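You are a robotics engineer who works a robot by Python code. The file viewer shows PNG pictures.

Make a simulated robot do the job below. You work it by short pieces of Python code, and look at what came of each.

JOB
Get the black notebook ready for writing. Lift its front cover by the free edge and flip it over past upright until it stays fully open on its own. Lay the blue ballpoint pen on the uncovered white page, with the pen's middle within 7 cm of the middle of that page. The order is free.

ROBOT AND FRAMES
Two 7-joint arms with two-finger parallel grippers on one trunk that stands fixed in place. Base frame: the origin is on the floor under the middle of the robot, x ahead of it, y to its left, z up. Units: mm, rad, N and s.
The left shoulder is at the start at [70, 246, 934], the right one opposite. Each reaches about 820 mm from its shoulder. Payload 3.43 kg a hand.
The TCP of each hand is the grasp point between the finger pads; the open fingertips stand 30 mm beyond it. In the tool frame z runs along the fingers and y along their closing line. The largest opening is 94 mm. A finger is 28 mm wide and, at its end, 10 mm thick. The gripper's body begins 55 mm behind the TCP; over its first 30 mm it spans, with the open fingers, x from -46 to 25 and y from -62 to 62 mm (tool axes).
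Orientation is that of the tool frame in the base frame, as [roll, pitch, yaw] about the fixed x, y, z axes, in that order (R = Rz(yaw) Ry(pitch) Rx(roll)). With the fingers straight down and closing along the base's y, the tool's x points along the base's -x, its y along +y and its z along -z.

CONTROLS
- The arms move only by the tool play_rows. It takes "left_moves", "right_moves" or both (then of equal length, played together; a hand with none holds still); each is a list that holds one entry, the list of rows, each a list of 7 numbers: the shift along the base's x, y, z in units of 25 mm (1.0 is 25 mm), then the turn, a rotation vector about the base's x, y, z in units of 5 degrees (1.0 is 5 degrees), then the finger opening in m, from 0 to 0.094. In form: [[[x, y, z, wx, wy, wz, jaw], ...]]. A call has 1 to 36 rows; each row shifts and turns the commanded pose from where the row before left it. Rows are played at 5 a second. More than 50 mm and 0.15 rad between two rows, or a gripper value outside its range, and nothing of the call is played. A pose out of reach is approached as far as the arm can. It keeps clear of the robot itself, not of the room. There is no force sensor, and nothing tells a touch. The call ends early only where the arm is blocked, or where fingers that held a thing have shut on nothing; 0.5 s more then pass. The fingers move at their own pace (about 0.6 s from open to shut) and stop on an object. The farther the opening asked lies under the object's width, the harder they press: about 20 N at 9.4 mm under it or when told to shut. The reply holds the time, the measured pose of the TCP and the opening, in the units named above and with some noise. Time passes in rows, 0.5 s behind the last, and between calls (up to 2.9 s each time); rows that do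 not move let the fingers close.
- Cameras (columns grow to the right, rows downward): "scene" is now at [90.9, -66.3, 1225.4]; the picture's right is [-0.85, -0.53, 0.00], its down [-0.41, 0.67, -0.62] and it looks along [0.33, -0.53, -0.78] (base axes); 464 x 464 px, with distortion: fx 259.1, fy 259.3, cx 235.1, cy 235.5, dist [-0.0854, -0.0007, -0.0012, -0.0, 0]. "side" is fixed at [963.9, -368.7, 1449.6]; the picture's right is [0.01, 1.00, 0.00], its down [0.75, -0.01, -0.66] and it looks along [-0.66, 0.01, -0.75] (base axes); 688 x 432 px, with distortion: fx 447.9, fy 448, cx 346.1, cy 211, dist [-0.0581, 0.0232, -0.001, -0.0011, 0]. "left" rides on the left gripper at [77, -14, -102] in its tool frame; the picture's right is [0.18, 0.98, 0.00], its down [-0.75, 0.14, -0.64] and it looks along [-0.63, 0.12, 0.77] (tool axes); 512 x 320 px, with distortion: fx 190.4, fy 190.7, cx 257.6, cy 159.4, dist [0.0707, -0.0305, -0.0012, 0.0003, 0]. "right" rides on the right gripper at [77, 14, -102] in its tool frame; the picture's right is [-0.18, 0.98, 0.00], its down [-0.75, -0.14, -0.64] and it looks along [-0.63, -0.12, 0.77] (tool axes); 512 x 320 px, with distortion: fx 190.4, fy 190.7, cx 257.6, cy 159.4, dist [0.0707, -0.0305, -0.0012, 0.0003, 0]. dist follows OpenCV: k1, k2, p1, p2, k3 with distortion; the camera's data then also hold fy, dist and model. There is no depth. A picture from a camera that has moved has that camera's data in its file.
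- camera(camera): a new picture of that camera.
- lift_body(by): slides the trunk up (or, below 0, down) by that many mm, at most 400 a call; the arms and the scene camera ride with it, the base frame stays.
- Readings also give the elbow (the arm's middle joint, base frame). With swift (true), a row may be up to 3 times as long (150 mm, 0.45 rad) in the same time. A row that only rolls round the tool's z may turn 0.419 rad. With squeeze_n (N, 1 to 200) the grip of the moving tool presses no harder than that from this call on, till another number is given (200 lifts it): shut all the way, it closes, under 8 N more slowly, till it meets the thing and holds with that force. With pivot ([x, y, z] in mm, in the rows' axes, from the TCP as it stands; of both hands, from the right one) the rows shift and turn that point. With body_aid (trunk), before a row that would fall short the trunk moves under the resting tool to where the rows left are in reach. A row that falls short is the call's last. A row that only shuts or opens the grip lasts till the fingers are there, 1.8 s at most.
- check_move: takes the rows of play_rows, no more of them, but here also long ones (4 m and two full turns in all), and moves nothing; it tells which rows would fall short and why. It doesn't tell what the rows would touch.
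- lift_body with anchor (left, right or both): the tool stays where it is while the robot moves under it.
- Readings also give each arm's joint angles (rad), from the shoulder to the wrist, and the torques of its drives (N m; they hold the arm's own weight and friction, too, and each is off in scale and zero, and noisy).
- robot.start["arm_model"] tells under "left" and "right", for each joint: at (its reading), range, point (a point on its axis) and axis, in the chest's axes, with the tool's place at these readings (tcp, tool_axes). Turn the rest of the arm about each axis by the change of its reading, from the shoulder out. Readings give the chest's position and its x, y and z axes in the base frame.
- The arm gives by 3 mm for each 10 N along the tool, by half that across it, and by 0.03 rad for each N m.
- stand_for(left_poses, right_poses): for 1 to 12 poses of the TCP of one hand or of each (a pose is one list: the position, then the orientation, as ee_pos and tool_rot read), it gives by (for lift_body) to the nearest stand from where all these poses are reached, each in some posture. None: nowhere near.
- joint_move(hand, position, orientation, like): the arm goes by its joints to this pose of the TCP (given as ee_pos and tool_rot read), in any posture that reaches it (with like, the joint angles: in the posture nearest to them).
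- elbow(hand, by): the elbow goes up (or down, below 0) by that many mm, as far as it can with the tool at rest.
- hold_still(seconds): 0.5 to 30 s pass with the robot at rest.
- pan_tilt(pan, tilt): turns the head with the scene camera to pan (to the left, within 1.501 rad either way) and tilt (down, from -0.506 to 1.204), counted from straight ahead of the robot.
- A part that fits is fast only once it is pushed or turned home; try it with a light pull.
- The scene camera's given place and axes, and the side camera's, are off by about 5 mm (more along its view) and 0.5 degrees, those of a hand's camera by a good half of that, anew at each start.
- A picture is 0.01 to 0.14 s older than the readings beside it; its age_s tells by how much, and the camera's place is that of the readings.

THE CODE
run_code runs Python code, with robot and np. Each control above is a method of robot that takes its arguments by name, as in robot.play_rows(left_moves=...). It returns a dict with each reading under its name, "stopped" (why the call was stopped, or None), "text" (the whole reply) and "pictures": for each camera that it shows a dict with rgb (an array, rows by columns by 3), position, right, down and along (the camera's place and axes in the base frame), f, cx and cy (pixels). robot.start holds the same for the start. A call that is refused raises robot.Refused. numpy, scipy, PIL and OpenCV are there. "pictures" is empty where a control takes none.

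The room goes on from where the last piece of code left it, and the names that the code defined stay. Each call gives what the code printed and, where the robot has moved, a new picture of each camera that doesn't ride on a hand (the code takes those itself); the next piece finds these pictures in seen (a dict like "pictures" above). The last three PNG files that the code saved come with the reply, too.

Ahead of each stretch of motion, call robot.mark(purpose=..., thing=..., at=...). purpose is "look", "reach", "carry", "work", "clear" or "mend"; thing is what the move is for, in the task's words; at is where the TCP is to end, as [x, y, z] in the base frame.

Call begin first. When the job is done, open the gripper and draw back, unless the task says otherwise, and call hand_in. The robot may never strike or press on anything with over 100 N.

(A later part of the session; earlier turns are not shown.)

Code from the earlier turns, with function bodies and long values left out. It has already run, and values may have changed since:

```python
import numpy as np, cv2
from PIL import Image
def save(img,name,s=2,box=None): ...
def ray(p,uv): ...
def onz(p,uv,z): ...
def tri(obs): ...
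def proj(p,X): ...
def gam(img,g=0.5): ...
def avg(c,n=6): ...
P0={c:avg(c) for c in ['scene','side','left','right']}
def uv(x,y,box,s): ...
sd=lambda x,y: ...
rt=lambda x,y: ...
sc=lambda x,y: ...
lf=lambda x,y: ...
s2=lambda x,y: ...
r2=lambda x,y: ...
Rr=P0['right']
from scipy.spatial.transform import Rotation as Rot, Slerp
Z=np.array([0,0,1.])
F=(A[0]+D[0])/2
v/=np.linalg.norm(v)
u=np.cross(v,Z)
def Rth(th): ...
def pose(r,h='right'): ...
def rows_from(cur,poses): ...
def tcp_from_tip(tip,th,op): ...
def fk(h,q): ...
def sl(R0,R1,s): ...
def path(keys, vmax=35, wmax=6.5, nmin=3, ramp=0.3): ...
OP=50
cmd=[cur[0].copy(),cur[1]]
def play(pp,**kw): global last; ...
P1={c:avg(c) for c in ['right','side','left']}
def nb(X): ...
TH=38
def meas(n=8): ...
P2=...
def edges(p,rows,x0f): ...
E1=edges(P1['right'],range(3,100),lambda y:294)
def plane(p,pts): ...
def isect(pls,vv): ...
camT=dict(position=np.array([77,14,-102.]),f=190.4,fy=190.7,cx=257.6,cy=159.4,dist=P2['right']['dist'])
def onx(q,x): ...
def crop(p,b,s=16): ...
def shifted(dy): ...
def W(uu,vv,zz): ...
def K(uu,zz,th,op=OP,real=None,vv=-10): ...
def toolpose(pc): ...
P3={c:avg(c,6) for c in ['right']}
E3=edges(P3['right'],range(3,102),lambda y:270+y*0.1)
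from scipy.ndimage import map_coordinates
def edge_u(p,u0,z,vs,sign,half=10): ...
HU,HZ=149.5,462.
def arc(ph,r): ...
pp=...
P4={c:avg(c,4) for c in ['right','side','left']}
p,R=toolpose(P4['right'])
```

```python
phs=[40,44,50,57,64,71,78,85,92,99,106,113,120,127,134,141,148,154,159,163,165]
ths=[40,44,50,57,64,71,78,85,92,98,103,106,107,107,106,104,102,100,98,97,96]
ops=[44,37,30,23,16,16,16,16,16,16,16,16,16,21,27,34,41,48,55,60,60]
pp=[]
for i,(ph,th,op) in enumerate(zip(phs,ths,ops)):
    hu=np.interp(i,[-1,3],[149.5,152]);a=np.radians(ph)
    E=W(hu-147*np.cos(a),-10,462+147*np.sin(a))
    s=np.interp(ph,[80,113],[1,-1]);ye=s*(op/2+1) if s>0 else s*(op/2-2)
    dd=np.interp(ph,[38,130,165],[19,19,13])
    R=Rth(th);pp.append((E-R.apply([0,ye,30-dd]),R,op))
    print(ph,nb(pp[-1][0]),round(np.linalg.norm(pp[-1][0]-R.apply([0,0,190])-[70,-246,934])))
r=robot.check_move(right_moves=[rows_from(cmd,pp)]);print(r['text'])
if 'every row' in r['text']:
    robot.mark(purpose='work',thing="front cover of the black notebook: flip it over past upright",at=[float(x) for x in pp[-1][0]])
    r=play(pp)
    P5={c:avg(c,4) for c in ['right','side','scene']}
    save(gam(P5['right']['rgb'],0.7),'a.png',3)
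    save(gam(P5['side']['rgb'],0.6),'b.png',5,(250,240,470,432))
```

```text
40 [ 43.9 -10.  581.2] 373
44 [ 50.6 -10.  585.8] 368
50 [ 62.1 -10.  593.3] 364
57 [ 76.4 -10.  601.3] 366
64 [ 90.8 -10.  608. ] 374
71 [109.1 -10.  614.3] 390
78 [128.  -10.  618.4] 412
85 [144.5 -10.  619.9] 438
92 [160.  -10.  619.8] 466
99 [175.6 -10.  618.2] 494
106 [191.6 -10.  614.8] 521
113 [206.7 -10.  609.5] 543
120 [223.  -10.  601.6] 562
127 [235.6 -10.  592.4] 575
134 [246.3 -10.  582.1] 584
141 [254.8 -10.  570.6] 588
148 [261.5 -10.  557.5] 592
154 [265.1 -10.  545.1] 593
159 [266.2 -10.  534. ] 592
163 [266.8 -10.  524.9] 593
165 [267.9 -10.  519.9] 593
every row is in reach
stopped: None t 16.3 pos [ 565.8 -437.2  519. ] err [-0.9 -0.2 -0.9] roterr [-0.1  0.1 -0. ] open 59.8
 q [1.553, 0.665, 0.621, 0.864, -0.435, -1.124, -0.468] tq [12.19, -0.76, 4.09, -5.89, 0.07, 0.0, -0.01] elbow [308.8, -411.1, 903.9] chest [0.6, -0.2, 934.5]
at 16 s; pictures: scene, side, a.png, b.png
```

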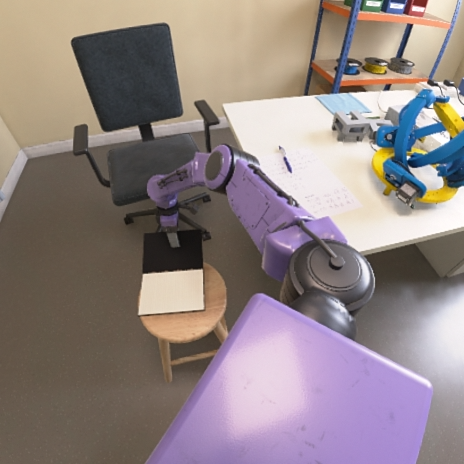

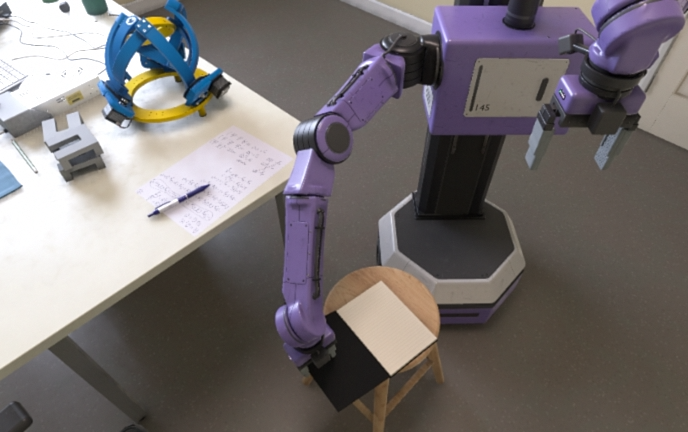

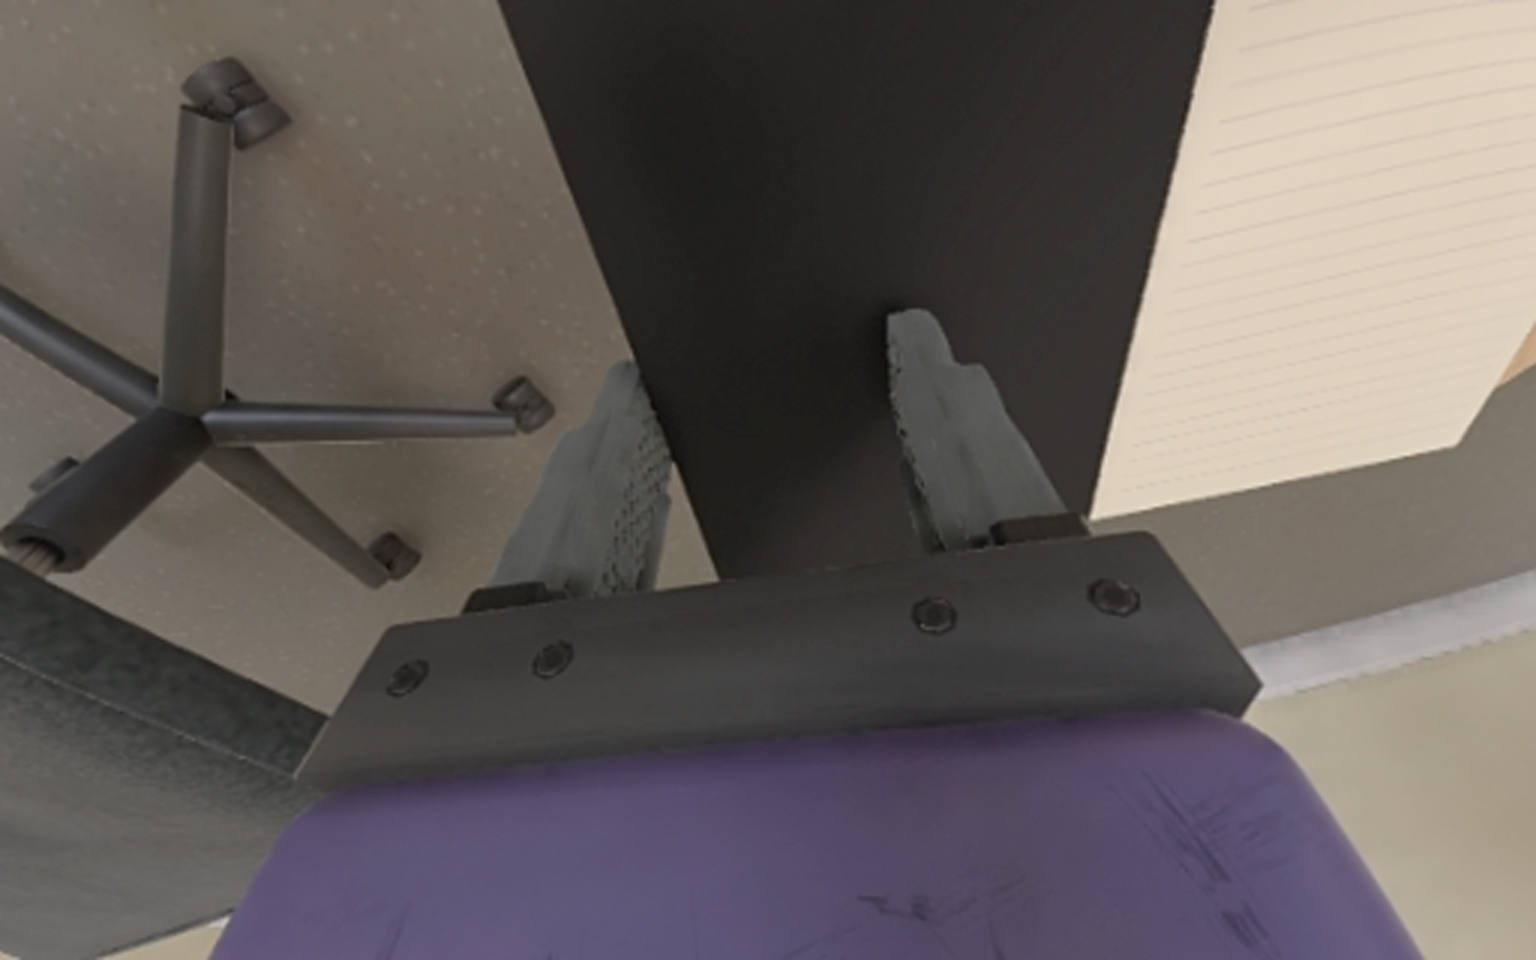

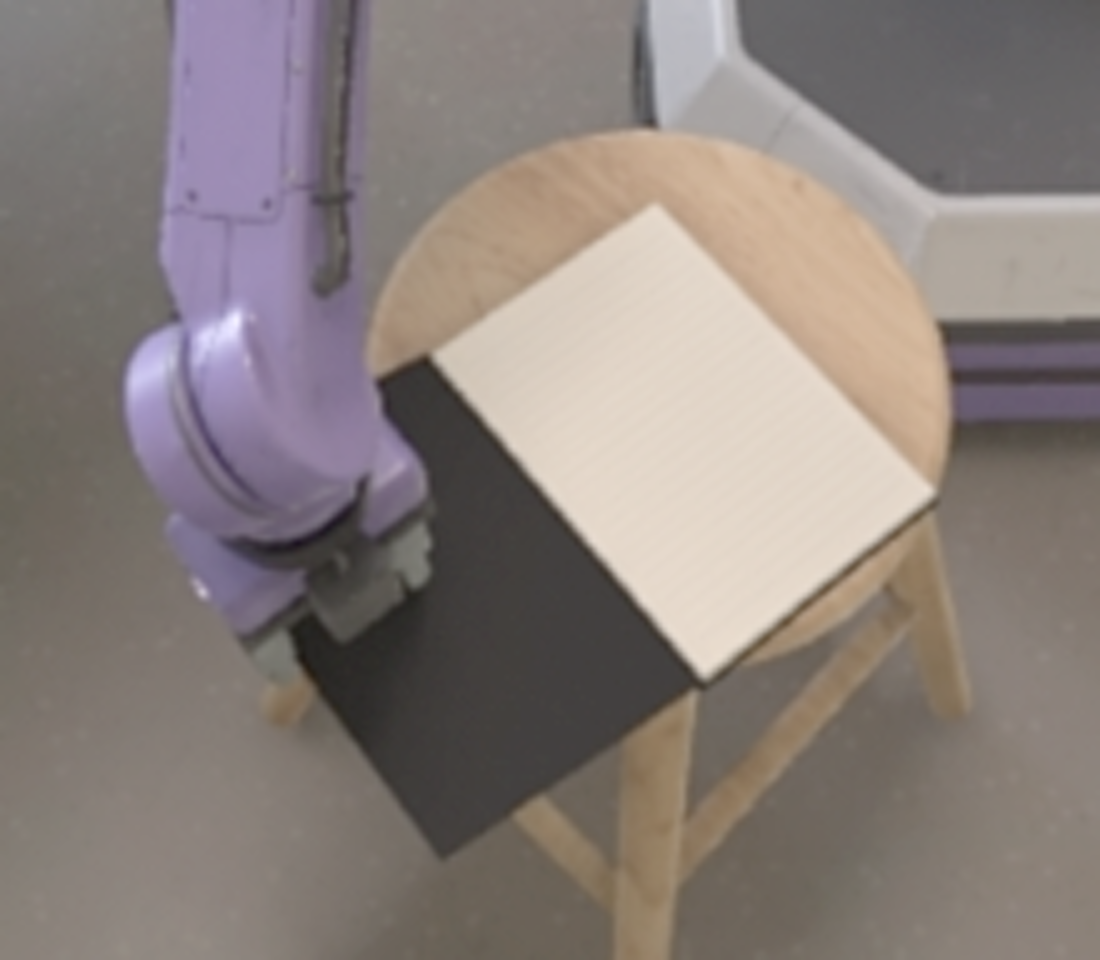

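```python
q=uv(443,858,(250,240),5)
for ph in (155,160,165,170,175,180):
    a=np.radians(ph);print(ph,proj(P5['side'],W(151-147*np.cos(a),106,462+147*np.sin(a)))-proj(P5['side'],W(151,106,462)),np.array(q)-uv(703,686,(250,240),5), proj(P5['right'],[W(151-147*np.cos(a),vv,462+147*np.sin(a)) for vv in (-78,-24)]).ravel()*3)
save(gam(P5['scene']['rgb'],0.6),'a.png',7,(120,195,240,325))
save(P5['scene']['rgb'],'b.png',16,(260,135,315,185))
```

```text
155 [[-48.   28.4]] [-52.   34.4] [576.  130.8 684.  436.3]
160 [[-49.9  31.8]] [-52.   34.4] [557.7 125.2 663.3 410.6]
165 [[-51.3  34.9]] [-52.   34.4] [549.1 118.9 649.9 386.6]
170 [[-52.3  37.7]] [-52.   34.4] [547.7 112.3 642.3 364.3]
175 [[-52.8  40.1]] [-52.   34.4] [551.8 105.5 639.7 343.5]
180 [[-52.9  42.1]] [-52.   34.4] [560.2  98.5 641.1 324.2]
at 16 s; pictures: a.png, b.png
```

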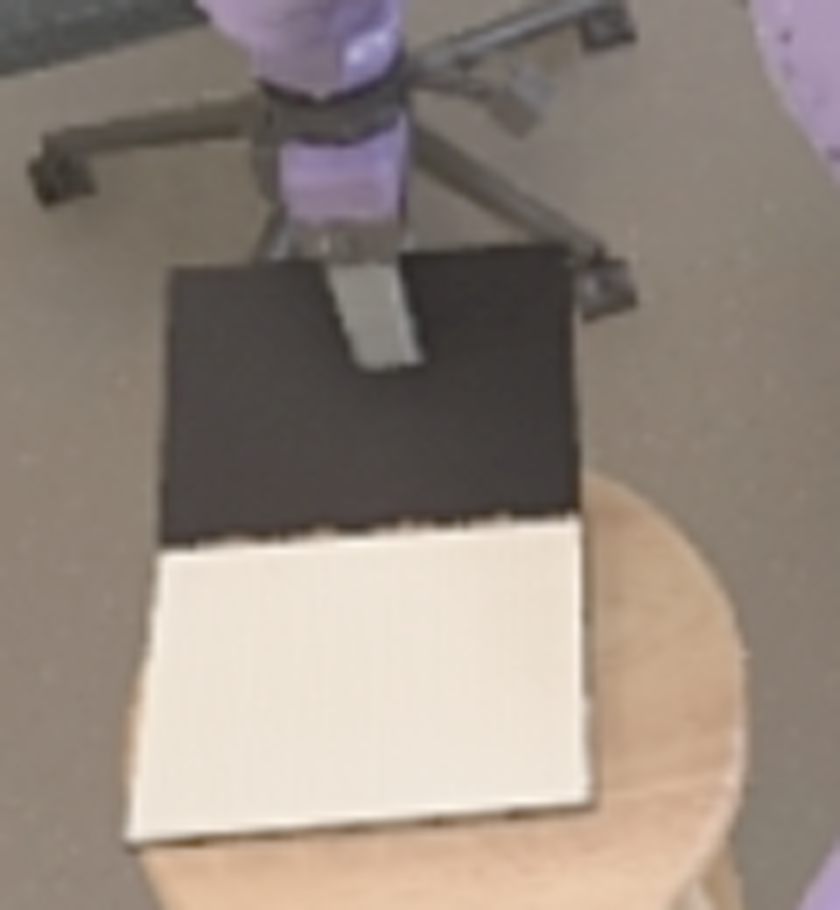

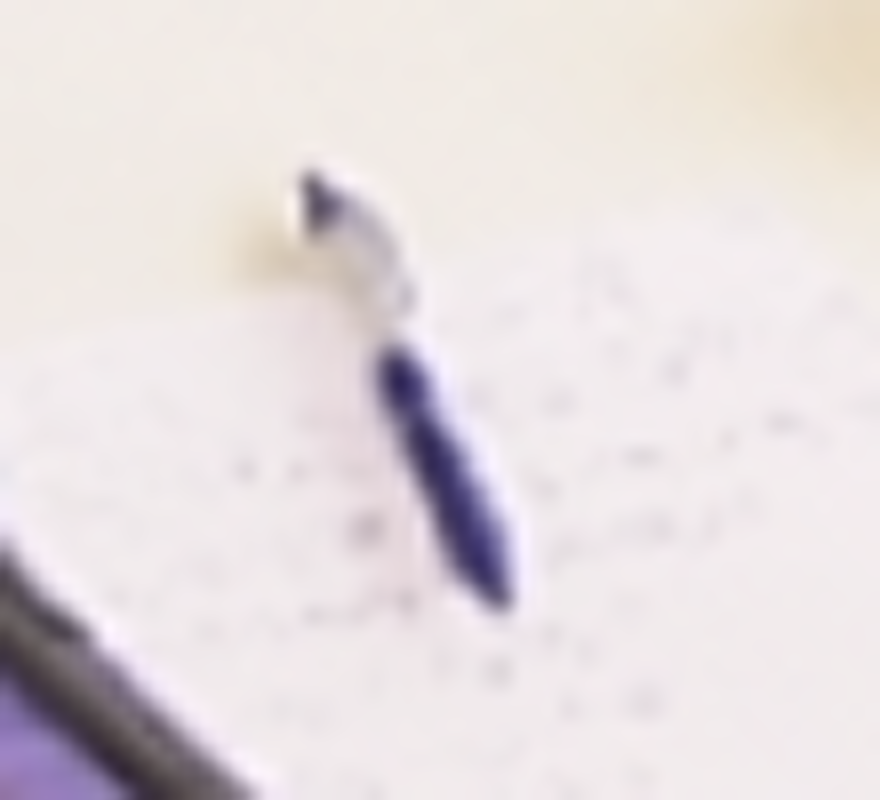

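```python
p0_=cmd[0].copy()
pp=[(p0_+1.5*u,Rth(95.5),68),(p0_+3*u+3*Z,Rth(95),74),(p0_+4*u+12*Z,Rth(94),74),(p0_+4*u+26*Z,Rth(93),74),(p0_+4*u+38*Z,Rth(92),74)]
robot.mark(purpose='clear',thing="front cover of the black notebook",at=[float(x) for x in pp[-1][0]])
r=play(pp)
P6={c:avg(c,4) for c in ['right','side','scene']}
save(gam(P6['right']['rgb'],0.7),'a.png',2)
save(gam(P6['side']['rgb'],0.6),'b.png',5,(250,240,470,432))
w=np.array([352.8-263.5,-776.8+664.1,0]);w/=np.linalg.norm(w)
def Rdown(x): 
    x=np.array(x,float);x/=np.linalg.norm(x);return Rot.from_matrix(np.c_[x,np.cross(-Z,x),-Z])
Rp=Rdown(-w)
ppen=path([(*cmd,74),(np.array([540,-485,715.]),sl(cmd[1],Rp,0.3),62),(np.array([450,-588,850.]),sl(cmd[1],Rp,0.65),50),(np.array([308,-719,858.]),Rp,38)],vmax=38)
for p,R,j in ppen: print(p,round((p[0]-131)*.705+(p[1]+388)*.709))
r=robot.check_move(right_moves=[rows_from(cmd,ppen+[(np.array([308,-720,777.]),Rp,38)])]);print(r['text'])
```

```text
stopped: None t 17.7 pos [ 566.2 -440.2  557.8] err [-2.9  0.  -0.1] roterr [-0.   0.   0.1] open 73.7
 q [1.726, 0.726, 0.555, 1.054, -0.571, -1.072, -0.363] tq [12.12, -1.84, 4.9, -6.54, 0.05, -0.01, -0.02] elbow [297.0, -427.6, 943.2] chest [-0.4, 0.0, 931.6]
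[ 568.6 -441.   561.4] 271
[ 567.5 -443.   570.6] 269
[ 565.6 -446.3  585.5] 265
[ 562.9 -451.1  605.9] 260
[ 559.  -457.5  631.9] 252
[ 553.3 -466.3  663.1] 242
[ 545.2 -477.9  697.3] 228
[ 534.6 -492.1  730.8] 211
[ 521.4 -508.8  762.8] 190
[ 505.5 -527.8  792.1] 165
[ 487.2 -548.6  817.7] 137
[ 466.6 -570.9  838.5] 107
[ 443.7 -594.3  853.3] 74
[ 418.8 -618.5  861.9] 39
[ 392.4 -643.2  865.4] 3
[ 367.7 -665.7  865.2] -30
[ 346.9 -684.4  863.4] -58
[ 330.4 -699.1  861.3] -80
[ 318.3 -709.8  859.6] -96
[ 310.9 -716.4  858.4] -106
[ 308. -719.  858.] -110
every row is in reach
at 18 s; pictures: scene, side, a.png, b.png
```

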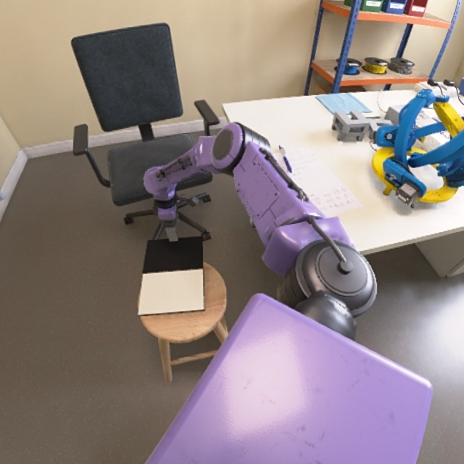

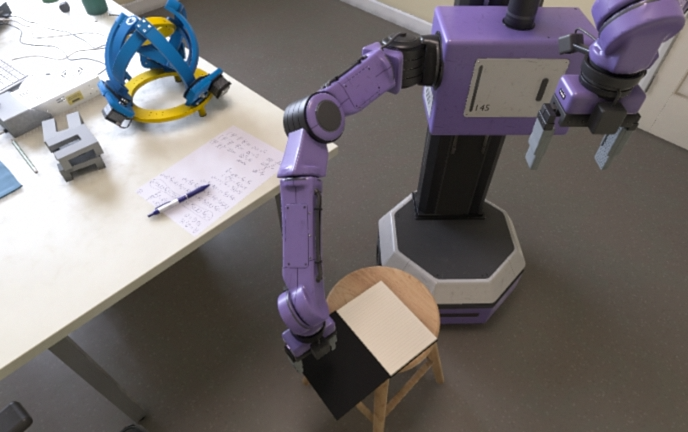

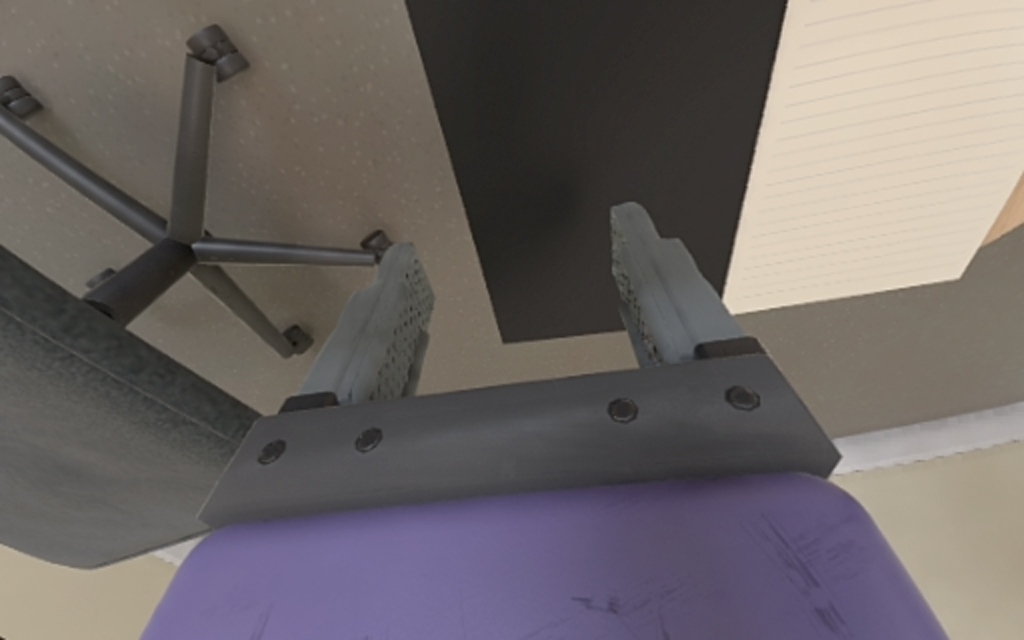

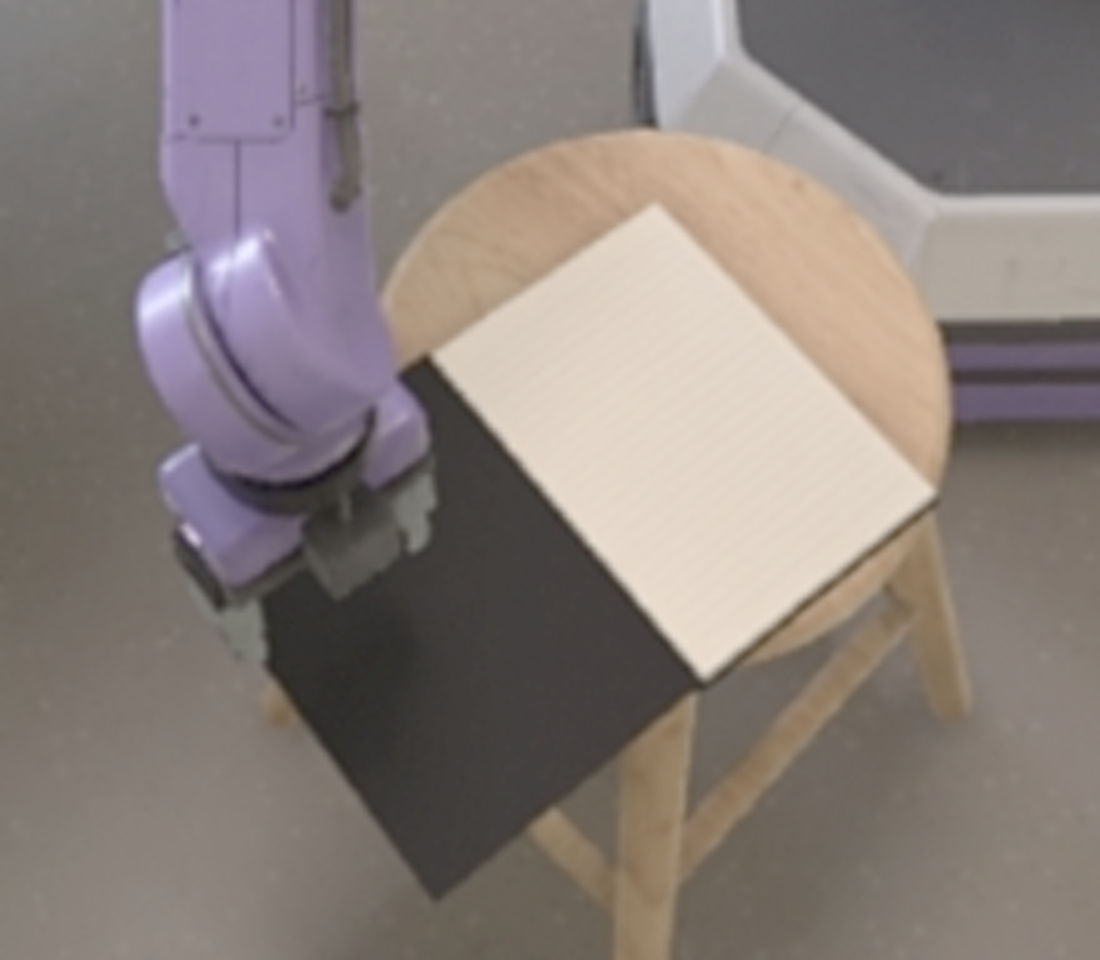

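```python
robot.mark(purpose='reach',thing="blue ballpoint pen",at=[308.,-720.,777.])
r=play(ppen)
P7={c:avg(c,4) for c in ['right','side','scene']}
save(P7['right']['rgb'],'a.png',3)
save(P7['right']['rgb'],'b.png',6,(190,0,330,170))
```

```text
stopped: None t 22.4 pos [ 308.2 -720.1  859.4] err [ 0.2 -1.1  1.4] roterr [-0.1  0.2  0.1] open 39.8
 q [2.834, 0.621, -0.965, 1.25, 0.337, -1.435, 0.248] tq [4.91, -10.23, 1.3, -10.87, 0.04, -0.04, 0.01] elbow [150.1, -436.5, 1139.9] chest [-0.7, -0.3, 934.0]
at 22 s; pictures: scene, side, a.png, b.png
```

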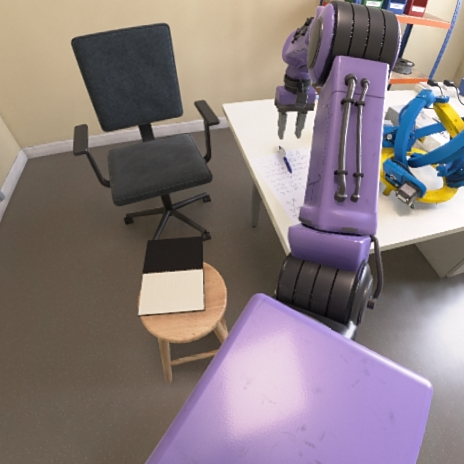

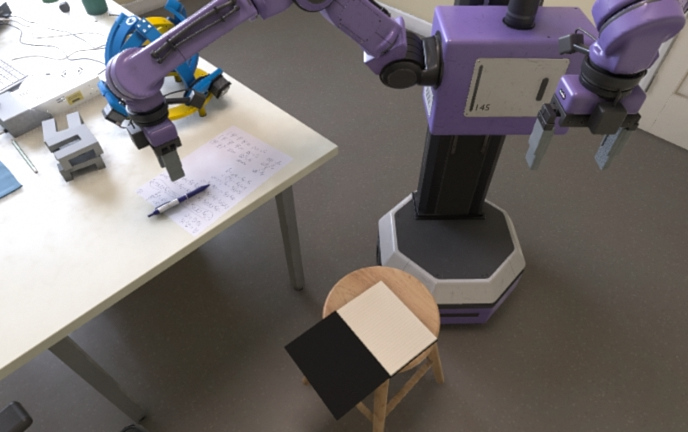

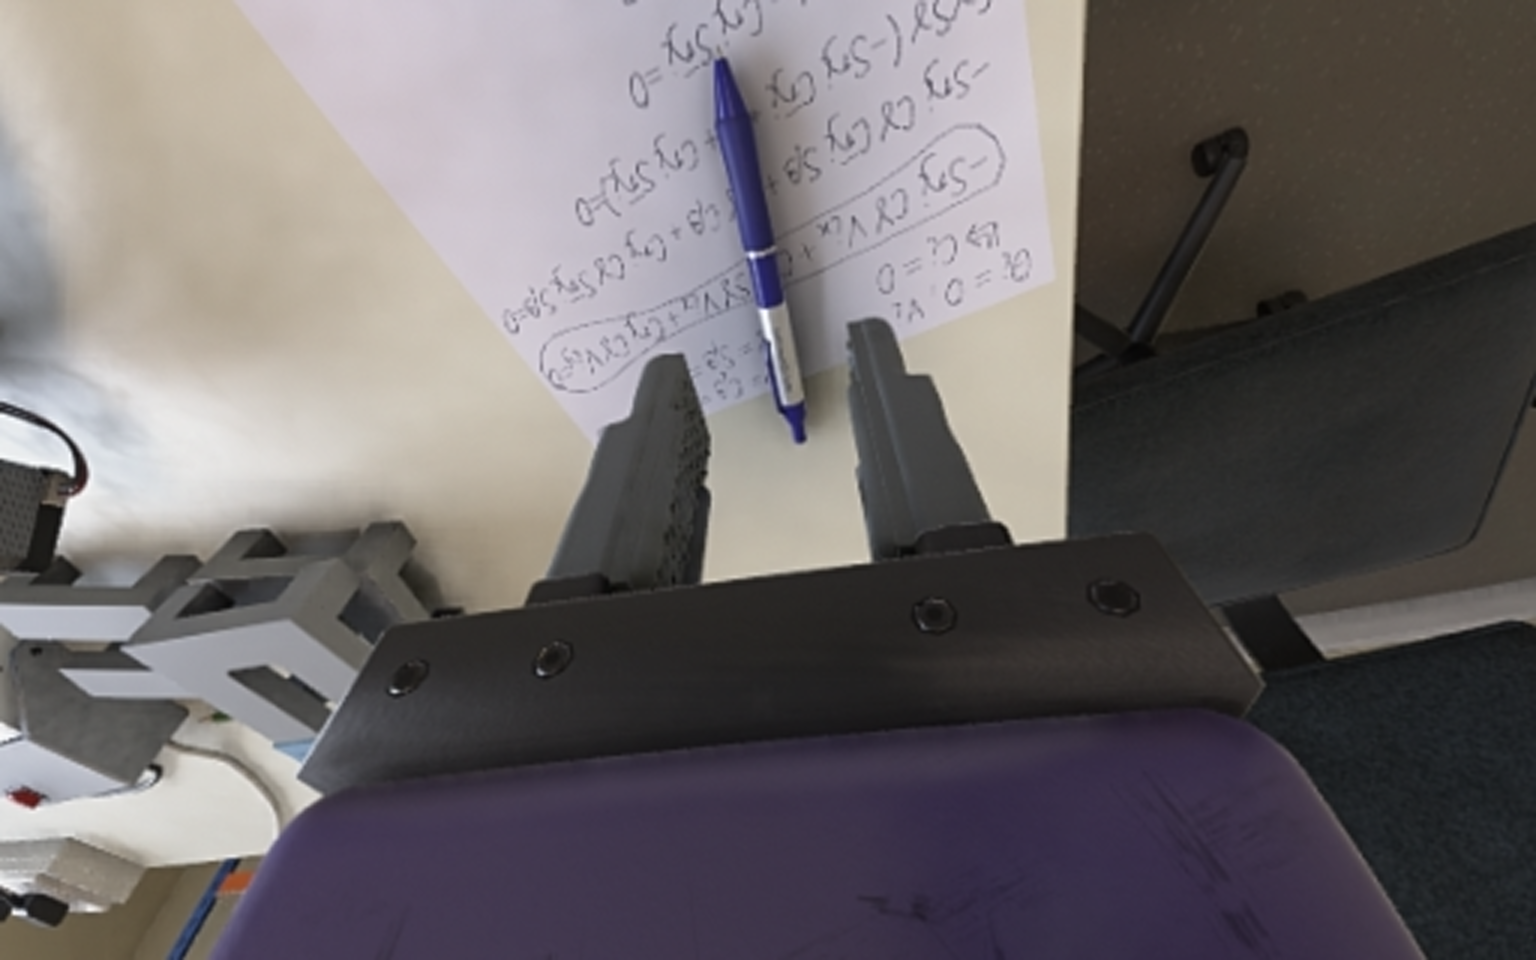

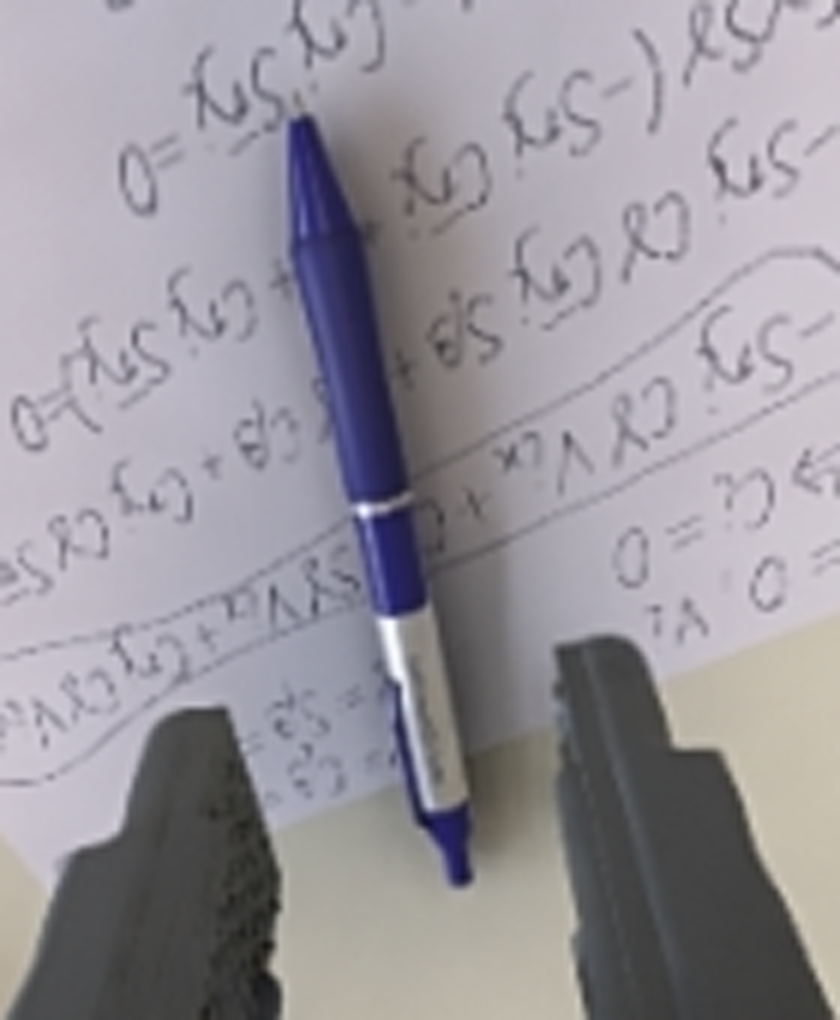

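```python
r7=lambda x,y:(P7['right'],uv(x,y,(190,0),6))
for n,a,b,c in [('tip',(302,117),(374,113),(748,148)),('ring',(383,503),(318,388),(513,262)),('wb',(402,610),(302,465),(435,305)),('wb2',(444,806),(270,630),(235,408)),('end',(460,880),(255,692),(130,462))]:
    print(n,tri([r7(*a),r2(*b)]),tri([r7(*a),r2(*b),s2(*c)]))
print('paper corner',tri([(P7['right'],uv(1055,280,(0,0),3)),(Rr,(134.5,153.5))]))
from scipy.ndimage import gaussian_filter
def ortho(p,z,c=(300,-690),h=70,st=0.5):
    xs=np.arange(-h,h,st);X,Y=np.meshgrid(c[0]+xs,c[1]+xs)
    q=proj(p,np.c_[X.ravel(),Y.ravel(),np.full(X.size,z)])
    im=map_coordinates(p['rgb'].astype(float).mean(2),[q[:,1],q[:,0]],order=1,mode='nearest').reshape(X.shape)
    return (im/gaussian_filter(im,8)-1).astype(np.float32)
for c in [(335,-665),(255,-745)]:
  for z in (740,744,748,752):
    a=ortho(P7['right'],z,c,22);b=ortho(P0['right'],z,c,36)
    m=cv2.matchTemplate(b,a,cv2.TM_CCOEFF_NORMED);k=np.unravel_index(m.argmax(),m.shape);print(c,z,round(float(m.max()),2),(np.array(k[::-1])-28)*0.5)
print('dia',np.linalg.norm(onz(*r7(353,508),752)-onz(*r7(413,495),752)),np.linalg.norm(onz(*r7(290,247),752)-onz(*r7(363,232),752)))
print(toolpose(P7['right'])[0])
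```

```text
tip (array([ 264.3, -672.2,  746.3]), [0.8, 0.8]) (array([ 263.6, -667.8,  750.2]), [4.2, 0.9, 4.6])
ring (array([ 300.2, -714.3,  749.7]), [0.0, 0.0]) (array([ 299.3, -710.1,  753. ]), [3.1, 0.4, 3.4])
wb (array([ 312.6, -730.6,  748.3]), [0.0, 0.0]) (array([ 311.2, -724.9,  752.8]), [3.7, 0.3, 4.0])
wb2 (array([ 341.2, -765.1,  748.6]), [0.2, 0.2]) (array([ 339.6, -759.8,  752.3]), [2.9, 0.4, 3.1])
end (array([ 353.7, -780.9,  748.2]), [0.1, 0.1]) (array([ 352.8, -777.9,  750. ]), [1.6, 0.3, 1.9])
paper corner (array([ 405.2, -675.1,  740.7]), [0.5, 0.5])
(335, -665) 740 0.79 [-0.5 -1. ]
(335, -665) 744 0.78 [-1.   2.5]
(335, -665) 748 0.76 [-1.  6.]
(335, -665) 752 0.77 [-1.5  9. ]
(255, -745) 740 0.79 [-0.5 -2. ]
(255, -745) 744 0.78 [-1.  1.]
(255, -745) 748 0.76 [-1.5  4. ]
(255, -745) 752 0.75 [-2.5  7.5]
dia 10.872340998722821 11.469578347272922
[ 308.9 -718.9  858.5]
at 22 s; pictures: none, as the robot has not moved
```

```python
p,R=toolpose(P7['right'])
def overlay(pc,box,s,polys,name):
    im=cv2.resize(np.ascontiguousarray(gam(pc['rgb'],0.8)[box[1]:box[3],box[0]:box[2]]),None,fx=s,fy=s,interpolation=cv2.INTER_CUBIC)
    for pts,col in polys:
        q=(proj(pc,pts)-box[:2]+.5)*s-.5
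        cv2.polylines(im,[np.round(q).astype(np.int32)],True,col,1,cv2.LINE_AA)
        for a in q: cv2.circle(im,tuple(int(t) for t in np.round(a)),3,col,-1)
    Image.fromarray(im).save(name)
polys=[([p+R.apply([x,s*y,30]) for x,y in [(14,20),(-14,20),(-14,30),(14,30)]],(255,0,0)) for s in (1,-1)]
polys.append(([[264.3,-672.2,748.3],[300.2,-714.3,748.5],[312.6,-730.6,748.3],[341.2,-765.1,748.6],[353.7,-780.9,748.2]],(0,200,0)))
overlay(P7['side'],(135,140,225,230),11,polys,'a.png')
overlay(P7['scene'],(255,100,325,185),11,polys,'b.png')
```

```text
at 22 s; pictures: a.png, b.png
```

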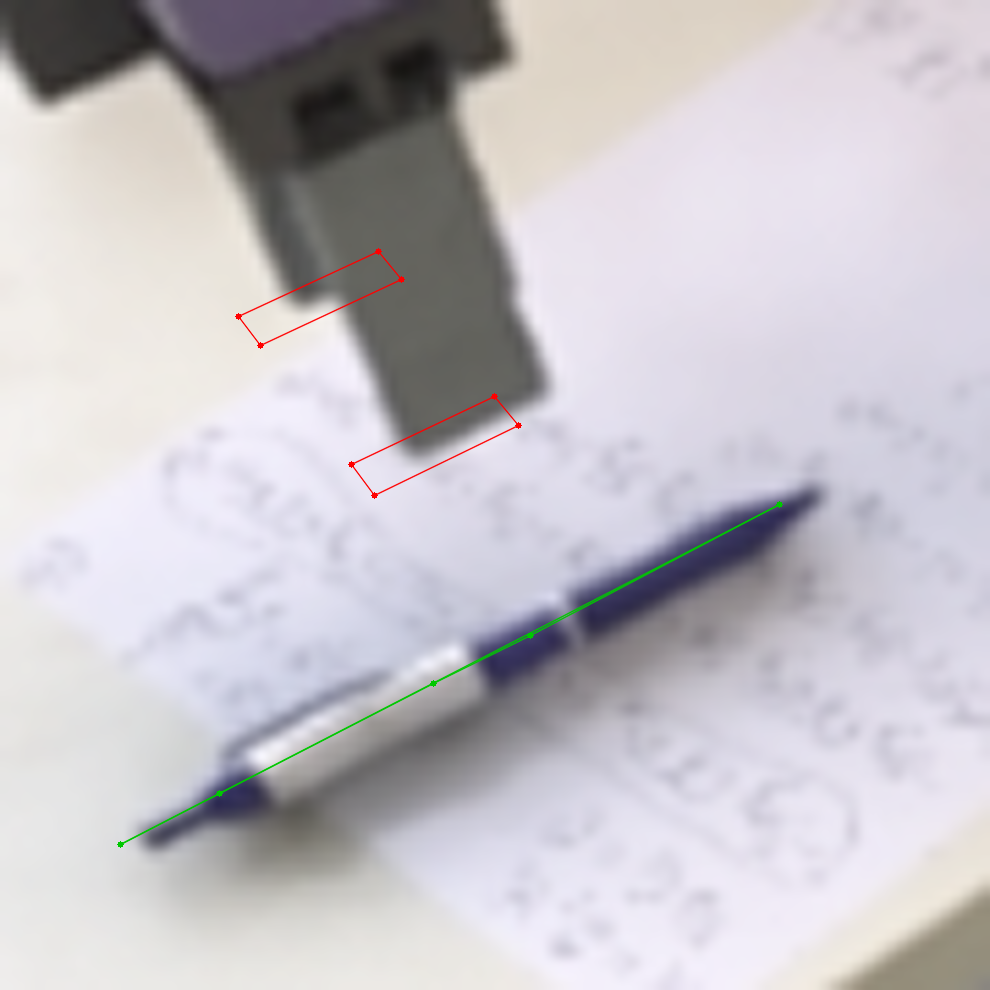

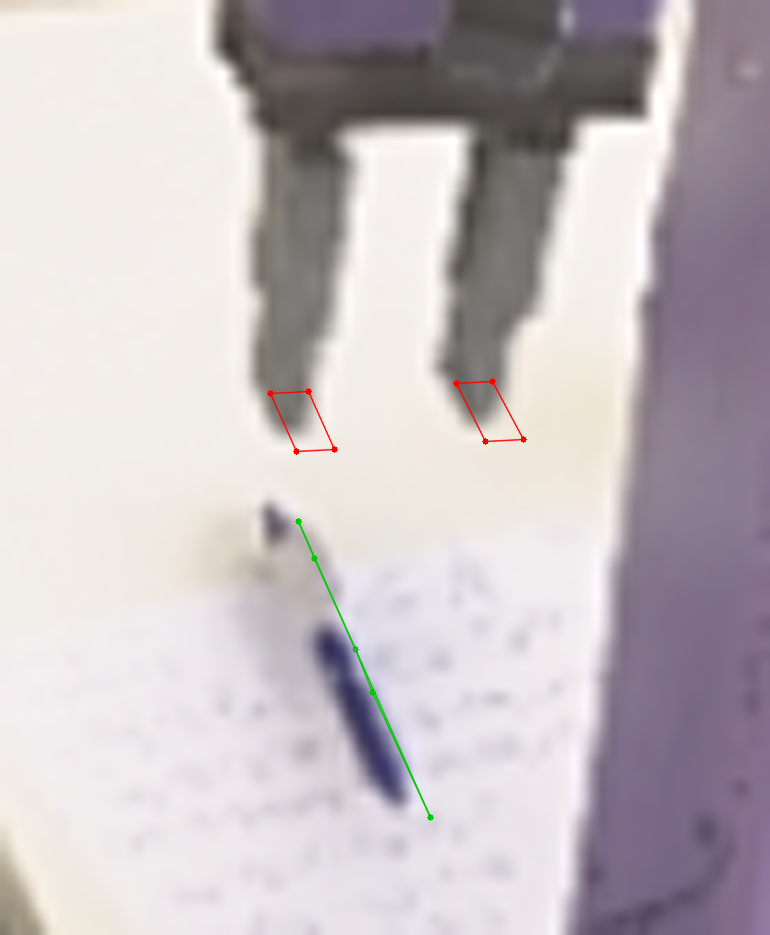

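```python
w=np.array([341.2-264.3,-765.1+672.2,0]);w/=np.linalg.norm(w);Rp=Rdown(-w)
G=np.array([308.5,-724.5,775.])
pp=path([(*cmd,38),(G,Rp,38)],vmax=20)
r=play(pp)
P8={c:avg(c,4) for c in ['right','side','scene']}
print(toolpose(P8['right'])[0])
save(P8['right']['rgb'],'a.png',3)
for c in [(335,-665),(255,-745),(360,-690)]:
  for z in (738,741,744,747):
    a=ortho(P8['right'],z,c,20);b=ortho(P7['right'],z,c,30)
    m=cv2.matchTemplate(b,a,cv2.TM_CCOEFF_NORMED);k=np.unravel_index(m.argmax(),m.shape);print(c,z,round(float(m.max()),2),(np.array(k[::-1])-20)*0.5)
save(gam(P8['side']['rgb'],0.8),'b.png',10,(135,150,225,230))
```

```text
stopped: None t 24.0 pos [ 308.  -722.9  775.6] err [-0.5  1.6  0.6] roterr [ 0.3  0.4 -0.1] open 39.8
 q [2.641, 0.681, -0.965, 1.286, 0.428, -1.229, 0.065] tq [5.24, -9.81, 0.09, -10.3, -0.02, 0.14, -0.1] elbow [187.2, -447.9, 1108.6] chest [-0.7, -0.3, 934.4]
[ 308.5 -722.9  775. ]
(335, -665) 738 0.85 [ 0.5 -1. ]
(335, -665) 741 0.87 [ 1. -1.]
(335, -665) 744 0.85 [ 1.5 -1. ]
(335, -665) 747 0.81 [ 2. -1.]
(255, -745) 738 0.78 [ 0.5 -1. ]
(255, -745) 741 0.77 [ 0.  -1.5]
(255, -745) 744 0.75 [ 0. -2.]
(255, -745) 747 0.69 [ 0. -3.]
(360, -690) 738 0.59 [ 0. -1.]
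(360, -690) 741 0.57 [ 1.  -1.5]
(360, -690) 744 0.51 [ 2.  -1.5]
(360, -690) 747 0.43 [ 2.5 -1.5]
at 24 s; pictures: scene, side, a.png, b.png
```

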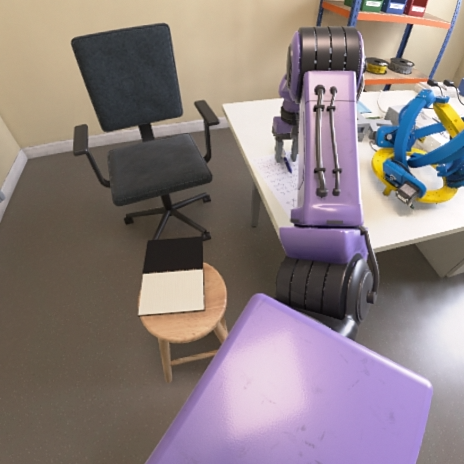

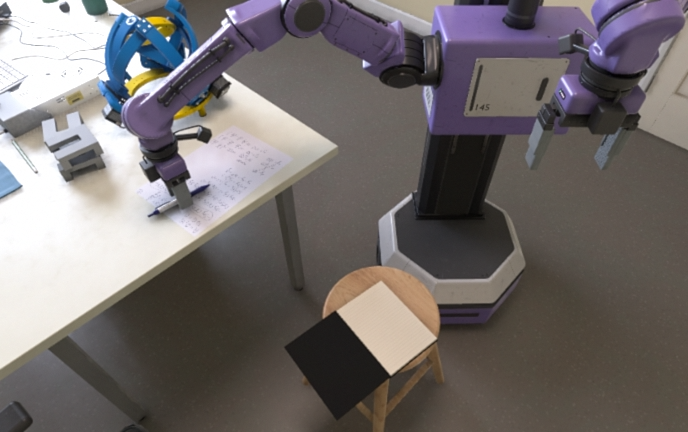

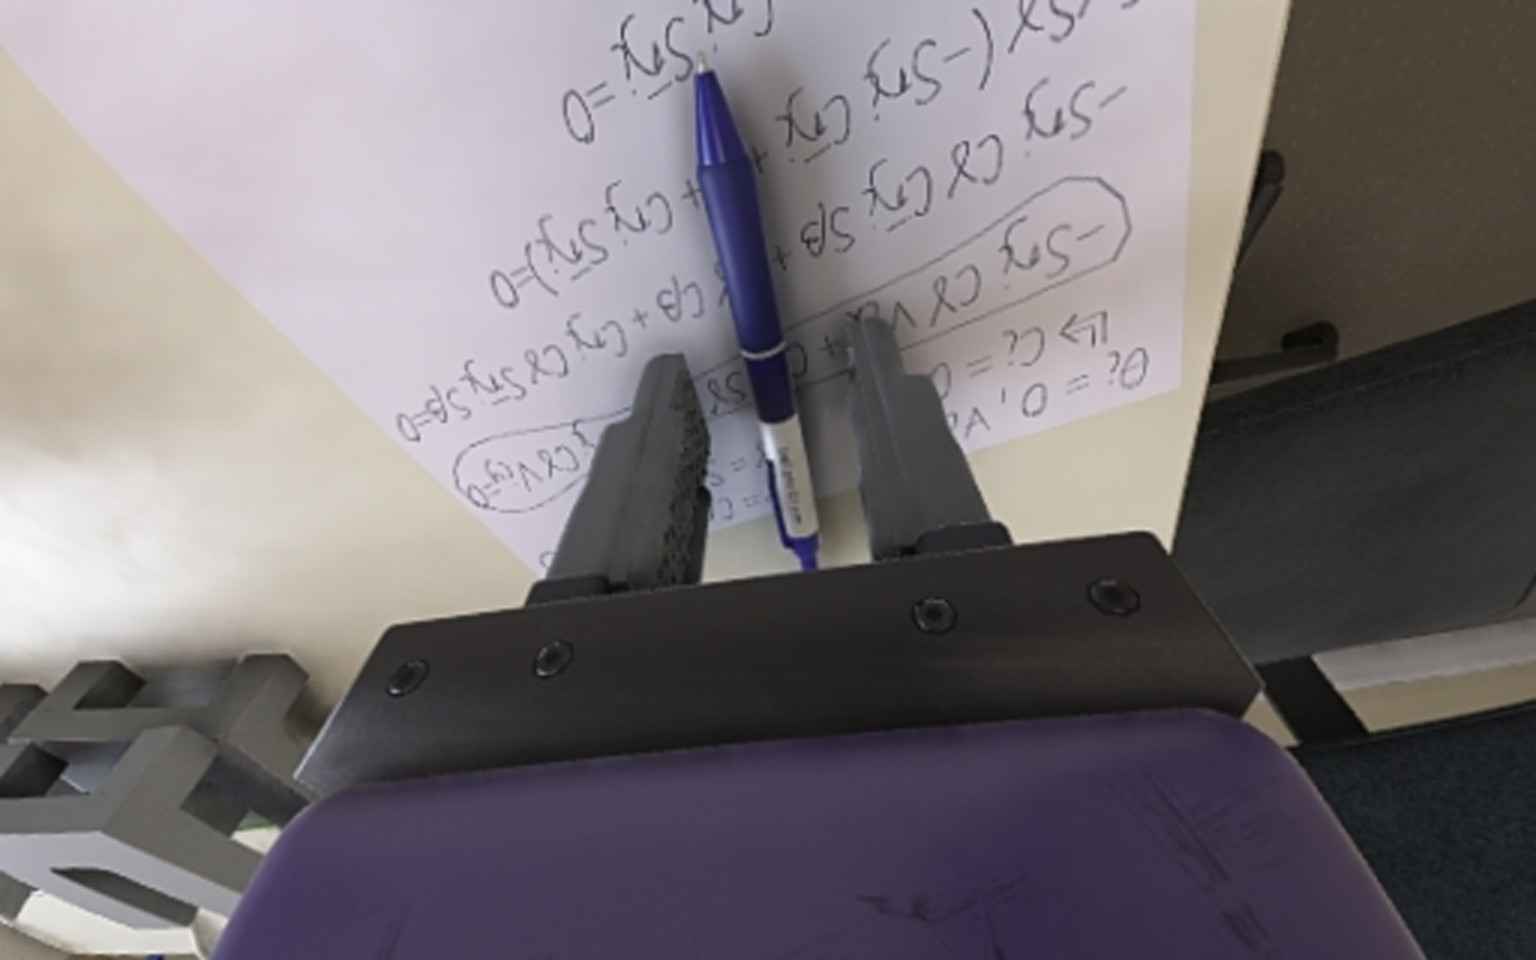

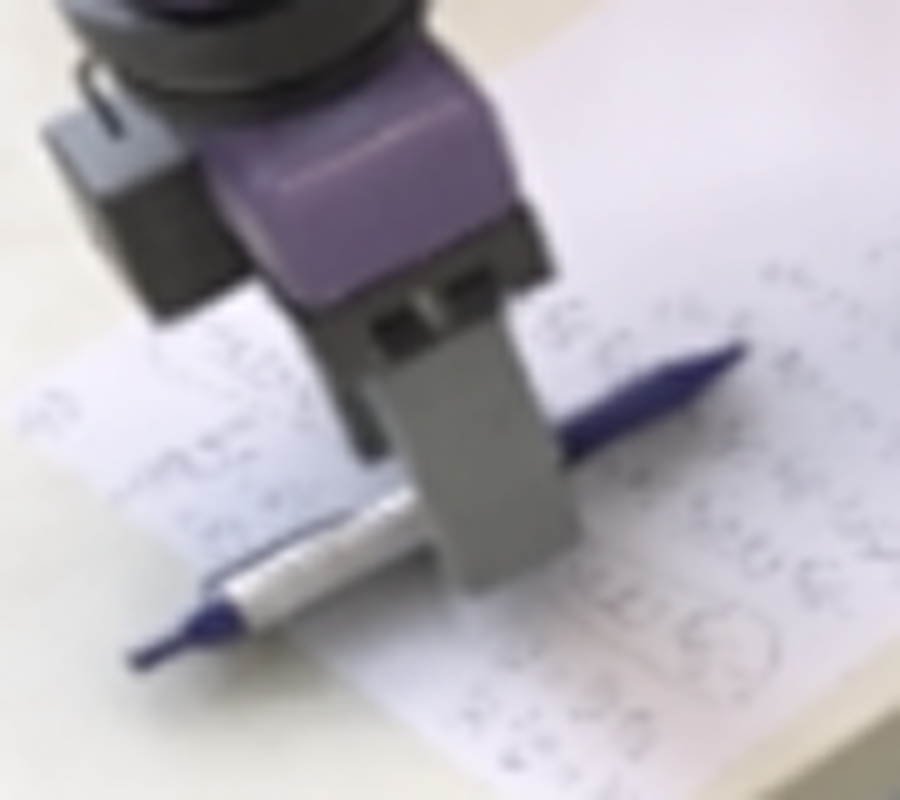

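```python
G2=G-2.9*Z
r=play([(G-2*Z,Rp,30),(G2,Rp,20),(G2,Rp,0)])
P9={c:avg(c,4) for c in ['right','side']}
print(toolpose(P9['right'])[0])
save(P9['right']['rgb'],'a.png',5,(170,0,350,200))
save(gam(P9['side']['rgb'],0.8),'b.png',10,(135,150,225,230))
# page corners
for q in [(656,203),(432,355),(706,681),(934,492)]: print(nb(onz(P6['side'],uv(*q,(250,240),5),461)))
for q in [(486,118),(120,372),(566,903),(942,592)]: print('  start',nb(onz(*sd(*q),462)))
for q in [(724,314),(961,278)]: print('hand',nb(onz(P6['right'],uv(*q,(0,0),2),461)))
print(tri([(P6['right'],uv(961,278,(0,0),2)),(P5['right'],uv(1459,444,(0,0),3))]))
```

```text
stopped: None t 25.2 pos [ 306.8 -724.3  772.7] err [-1.7  0.2  0.6] roterr [ 0.3  0.4 -0.1] open 10.4
 q [2.639, 0.684, -0.963, 1.288, 0.426, -1.222, 0.061] tq [4.74, -9.63, 0.2, -10.19, 0.0, -0.06, -0.01] elbow [186.8, -448.0, 1106.1] chest [-0.7, -0.3, 934.4]
[ 308.9 -723.9  771.4]
[ -6.7 -98.5 461. ]
[138.4 -99.1 461. ]
[140.  107.4 461. ]
[ -5.6 105.6 461. ]
  start [  -7.  -100.9  462. ]
  start [142.3 -99.7 462. ]
  start [143.6 109.8 462. ]
  start [ -5.8 108.2 462. ]
hand [146.6 100.2 461. ]
hand [  5.1 101.2 461. ]
(array([ 495.4, -140.7,  448.6]), [1.2, 1.2])
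at 25 s; pictures: scene, side, a.png, b.png
```

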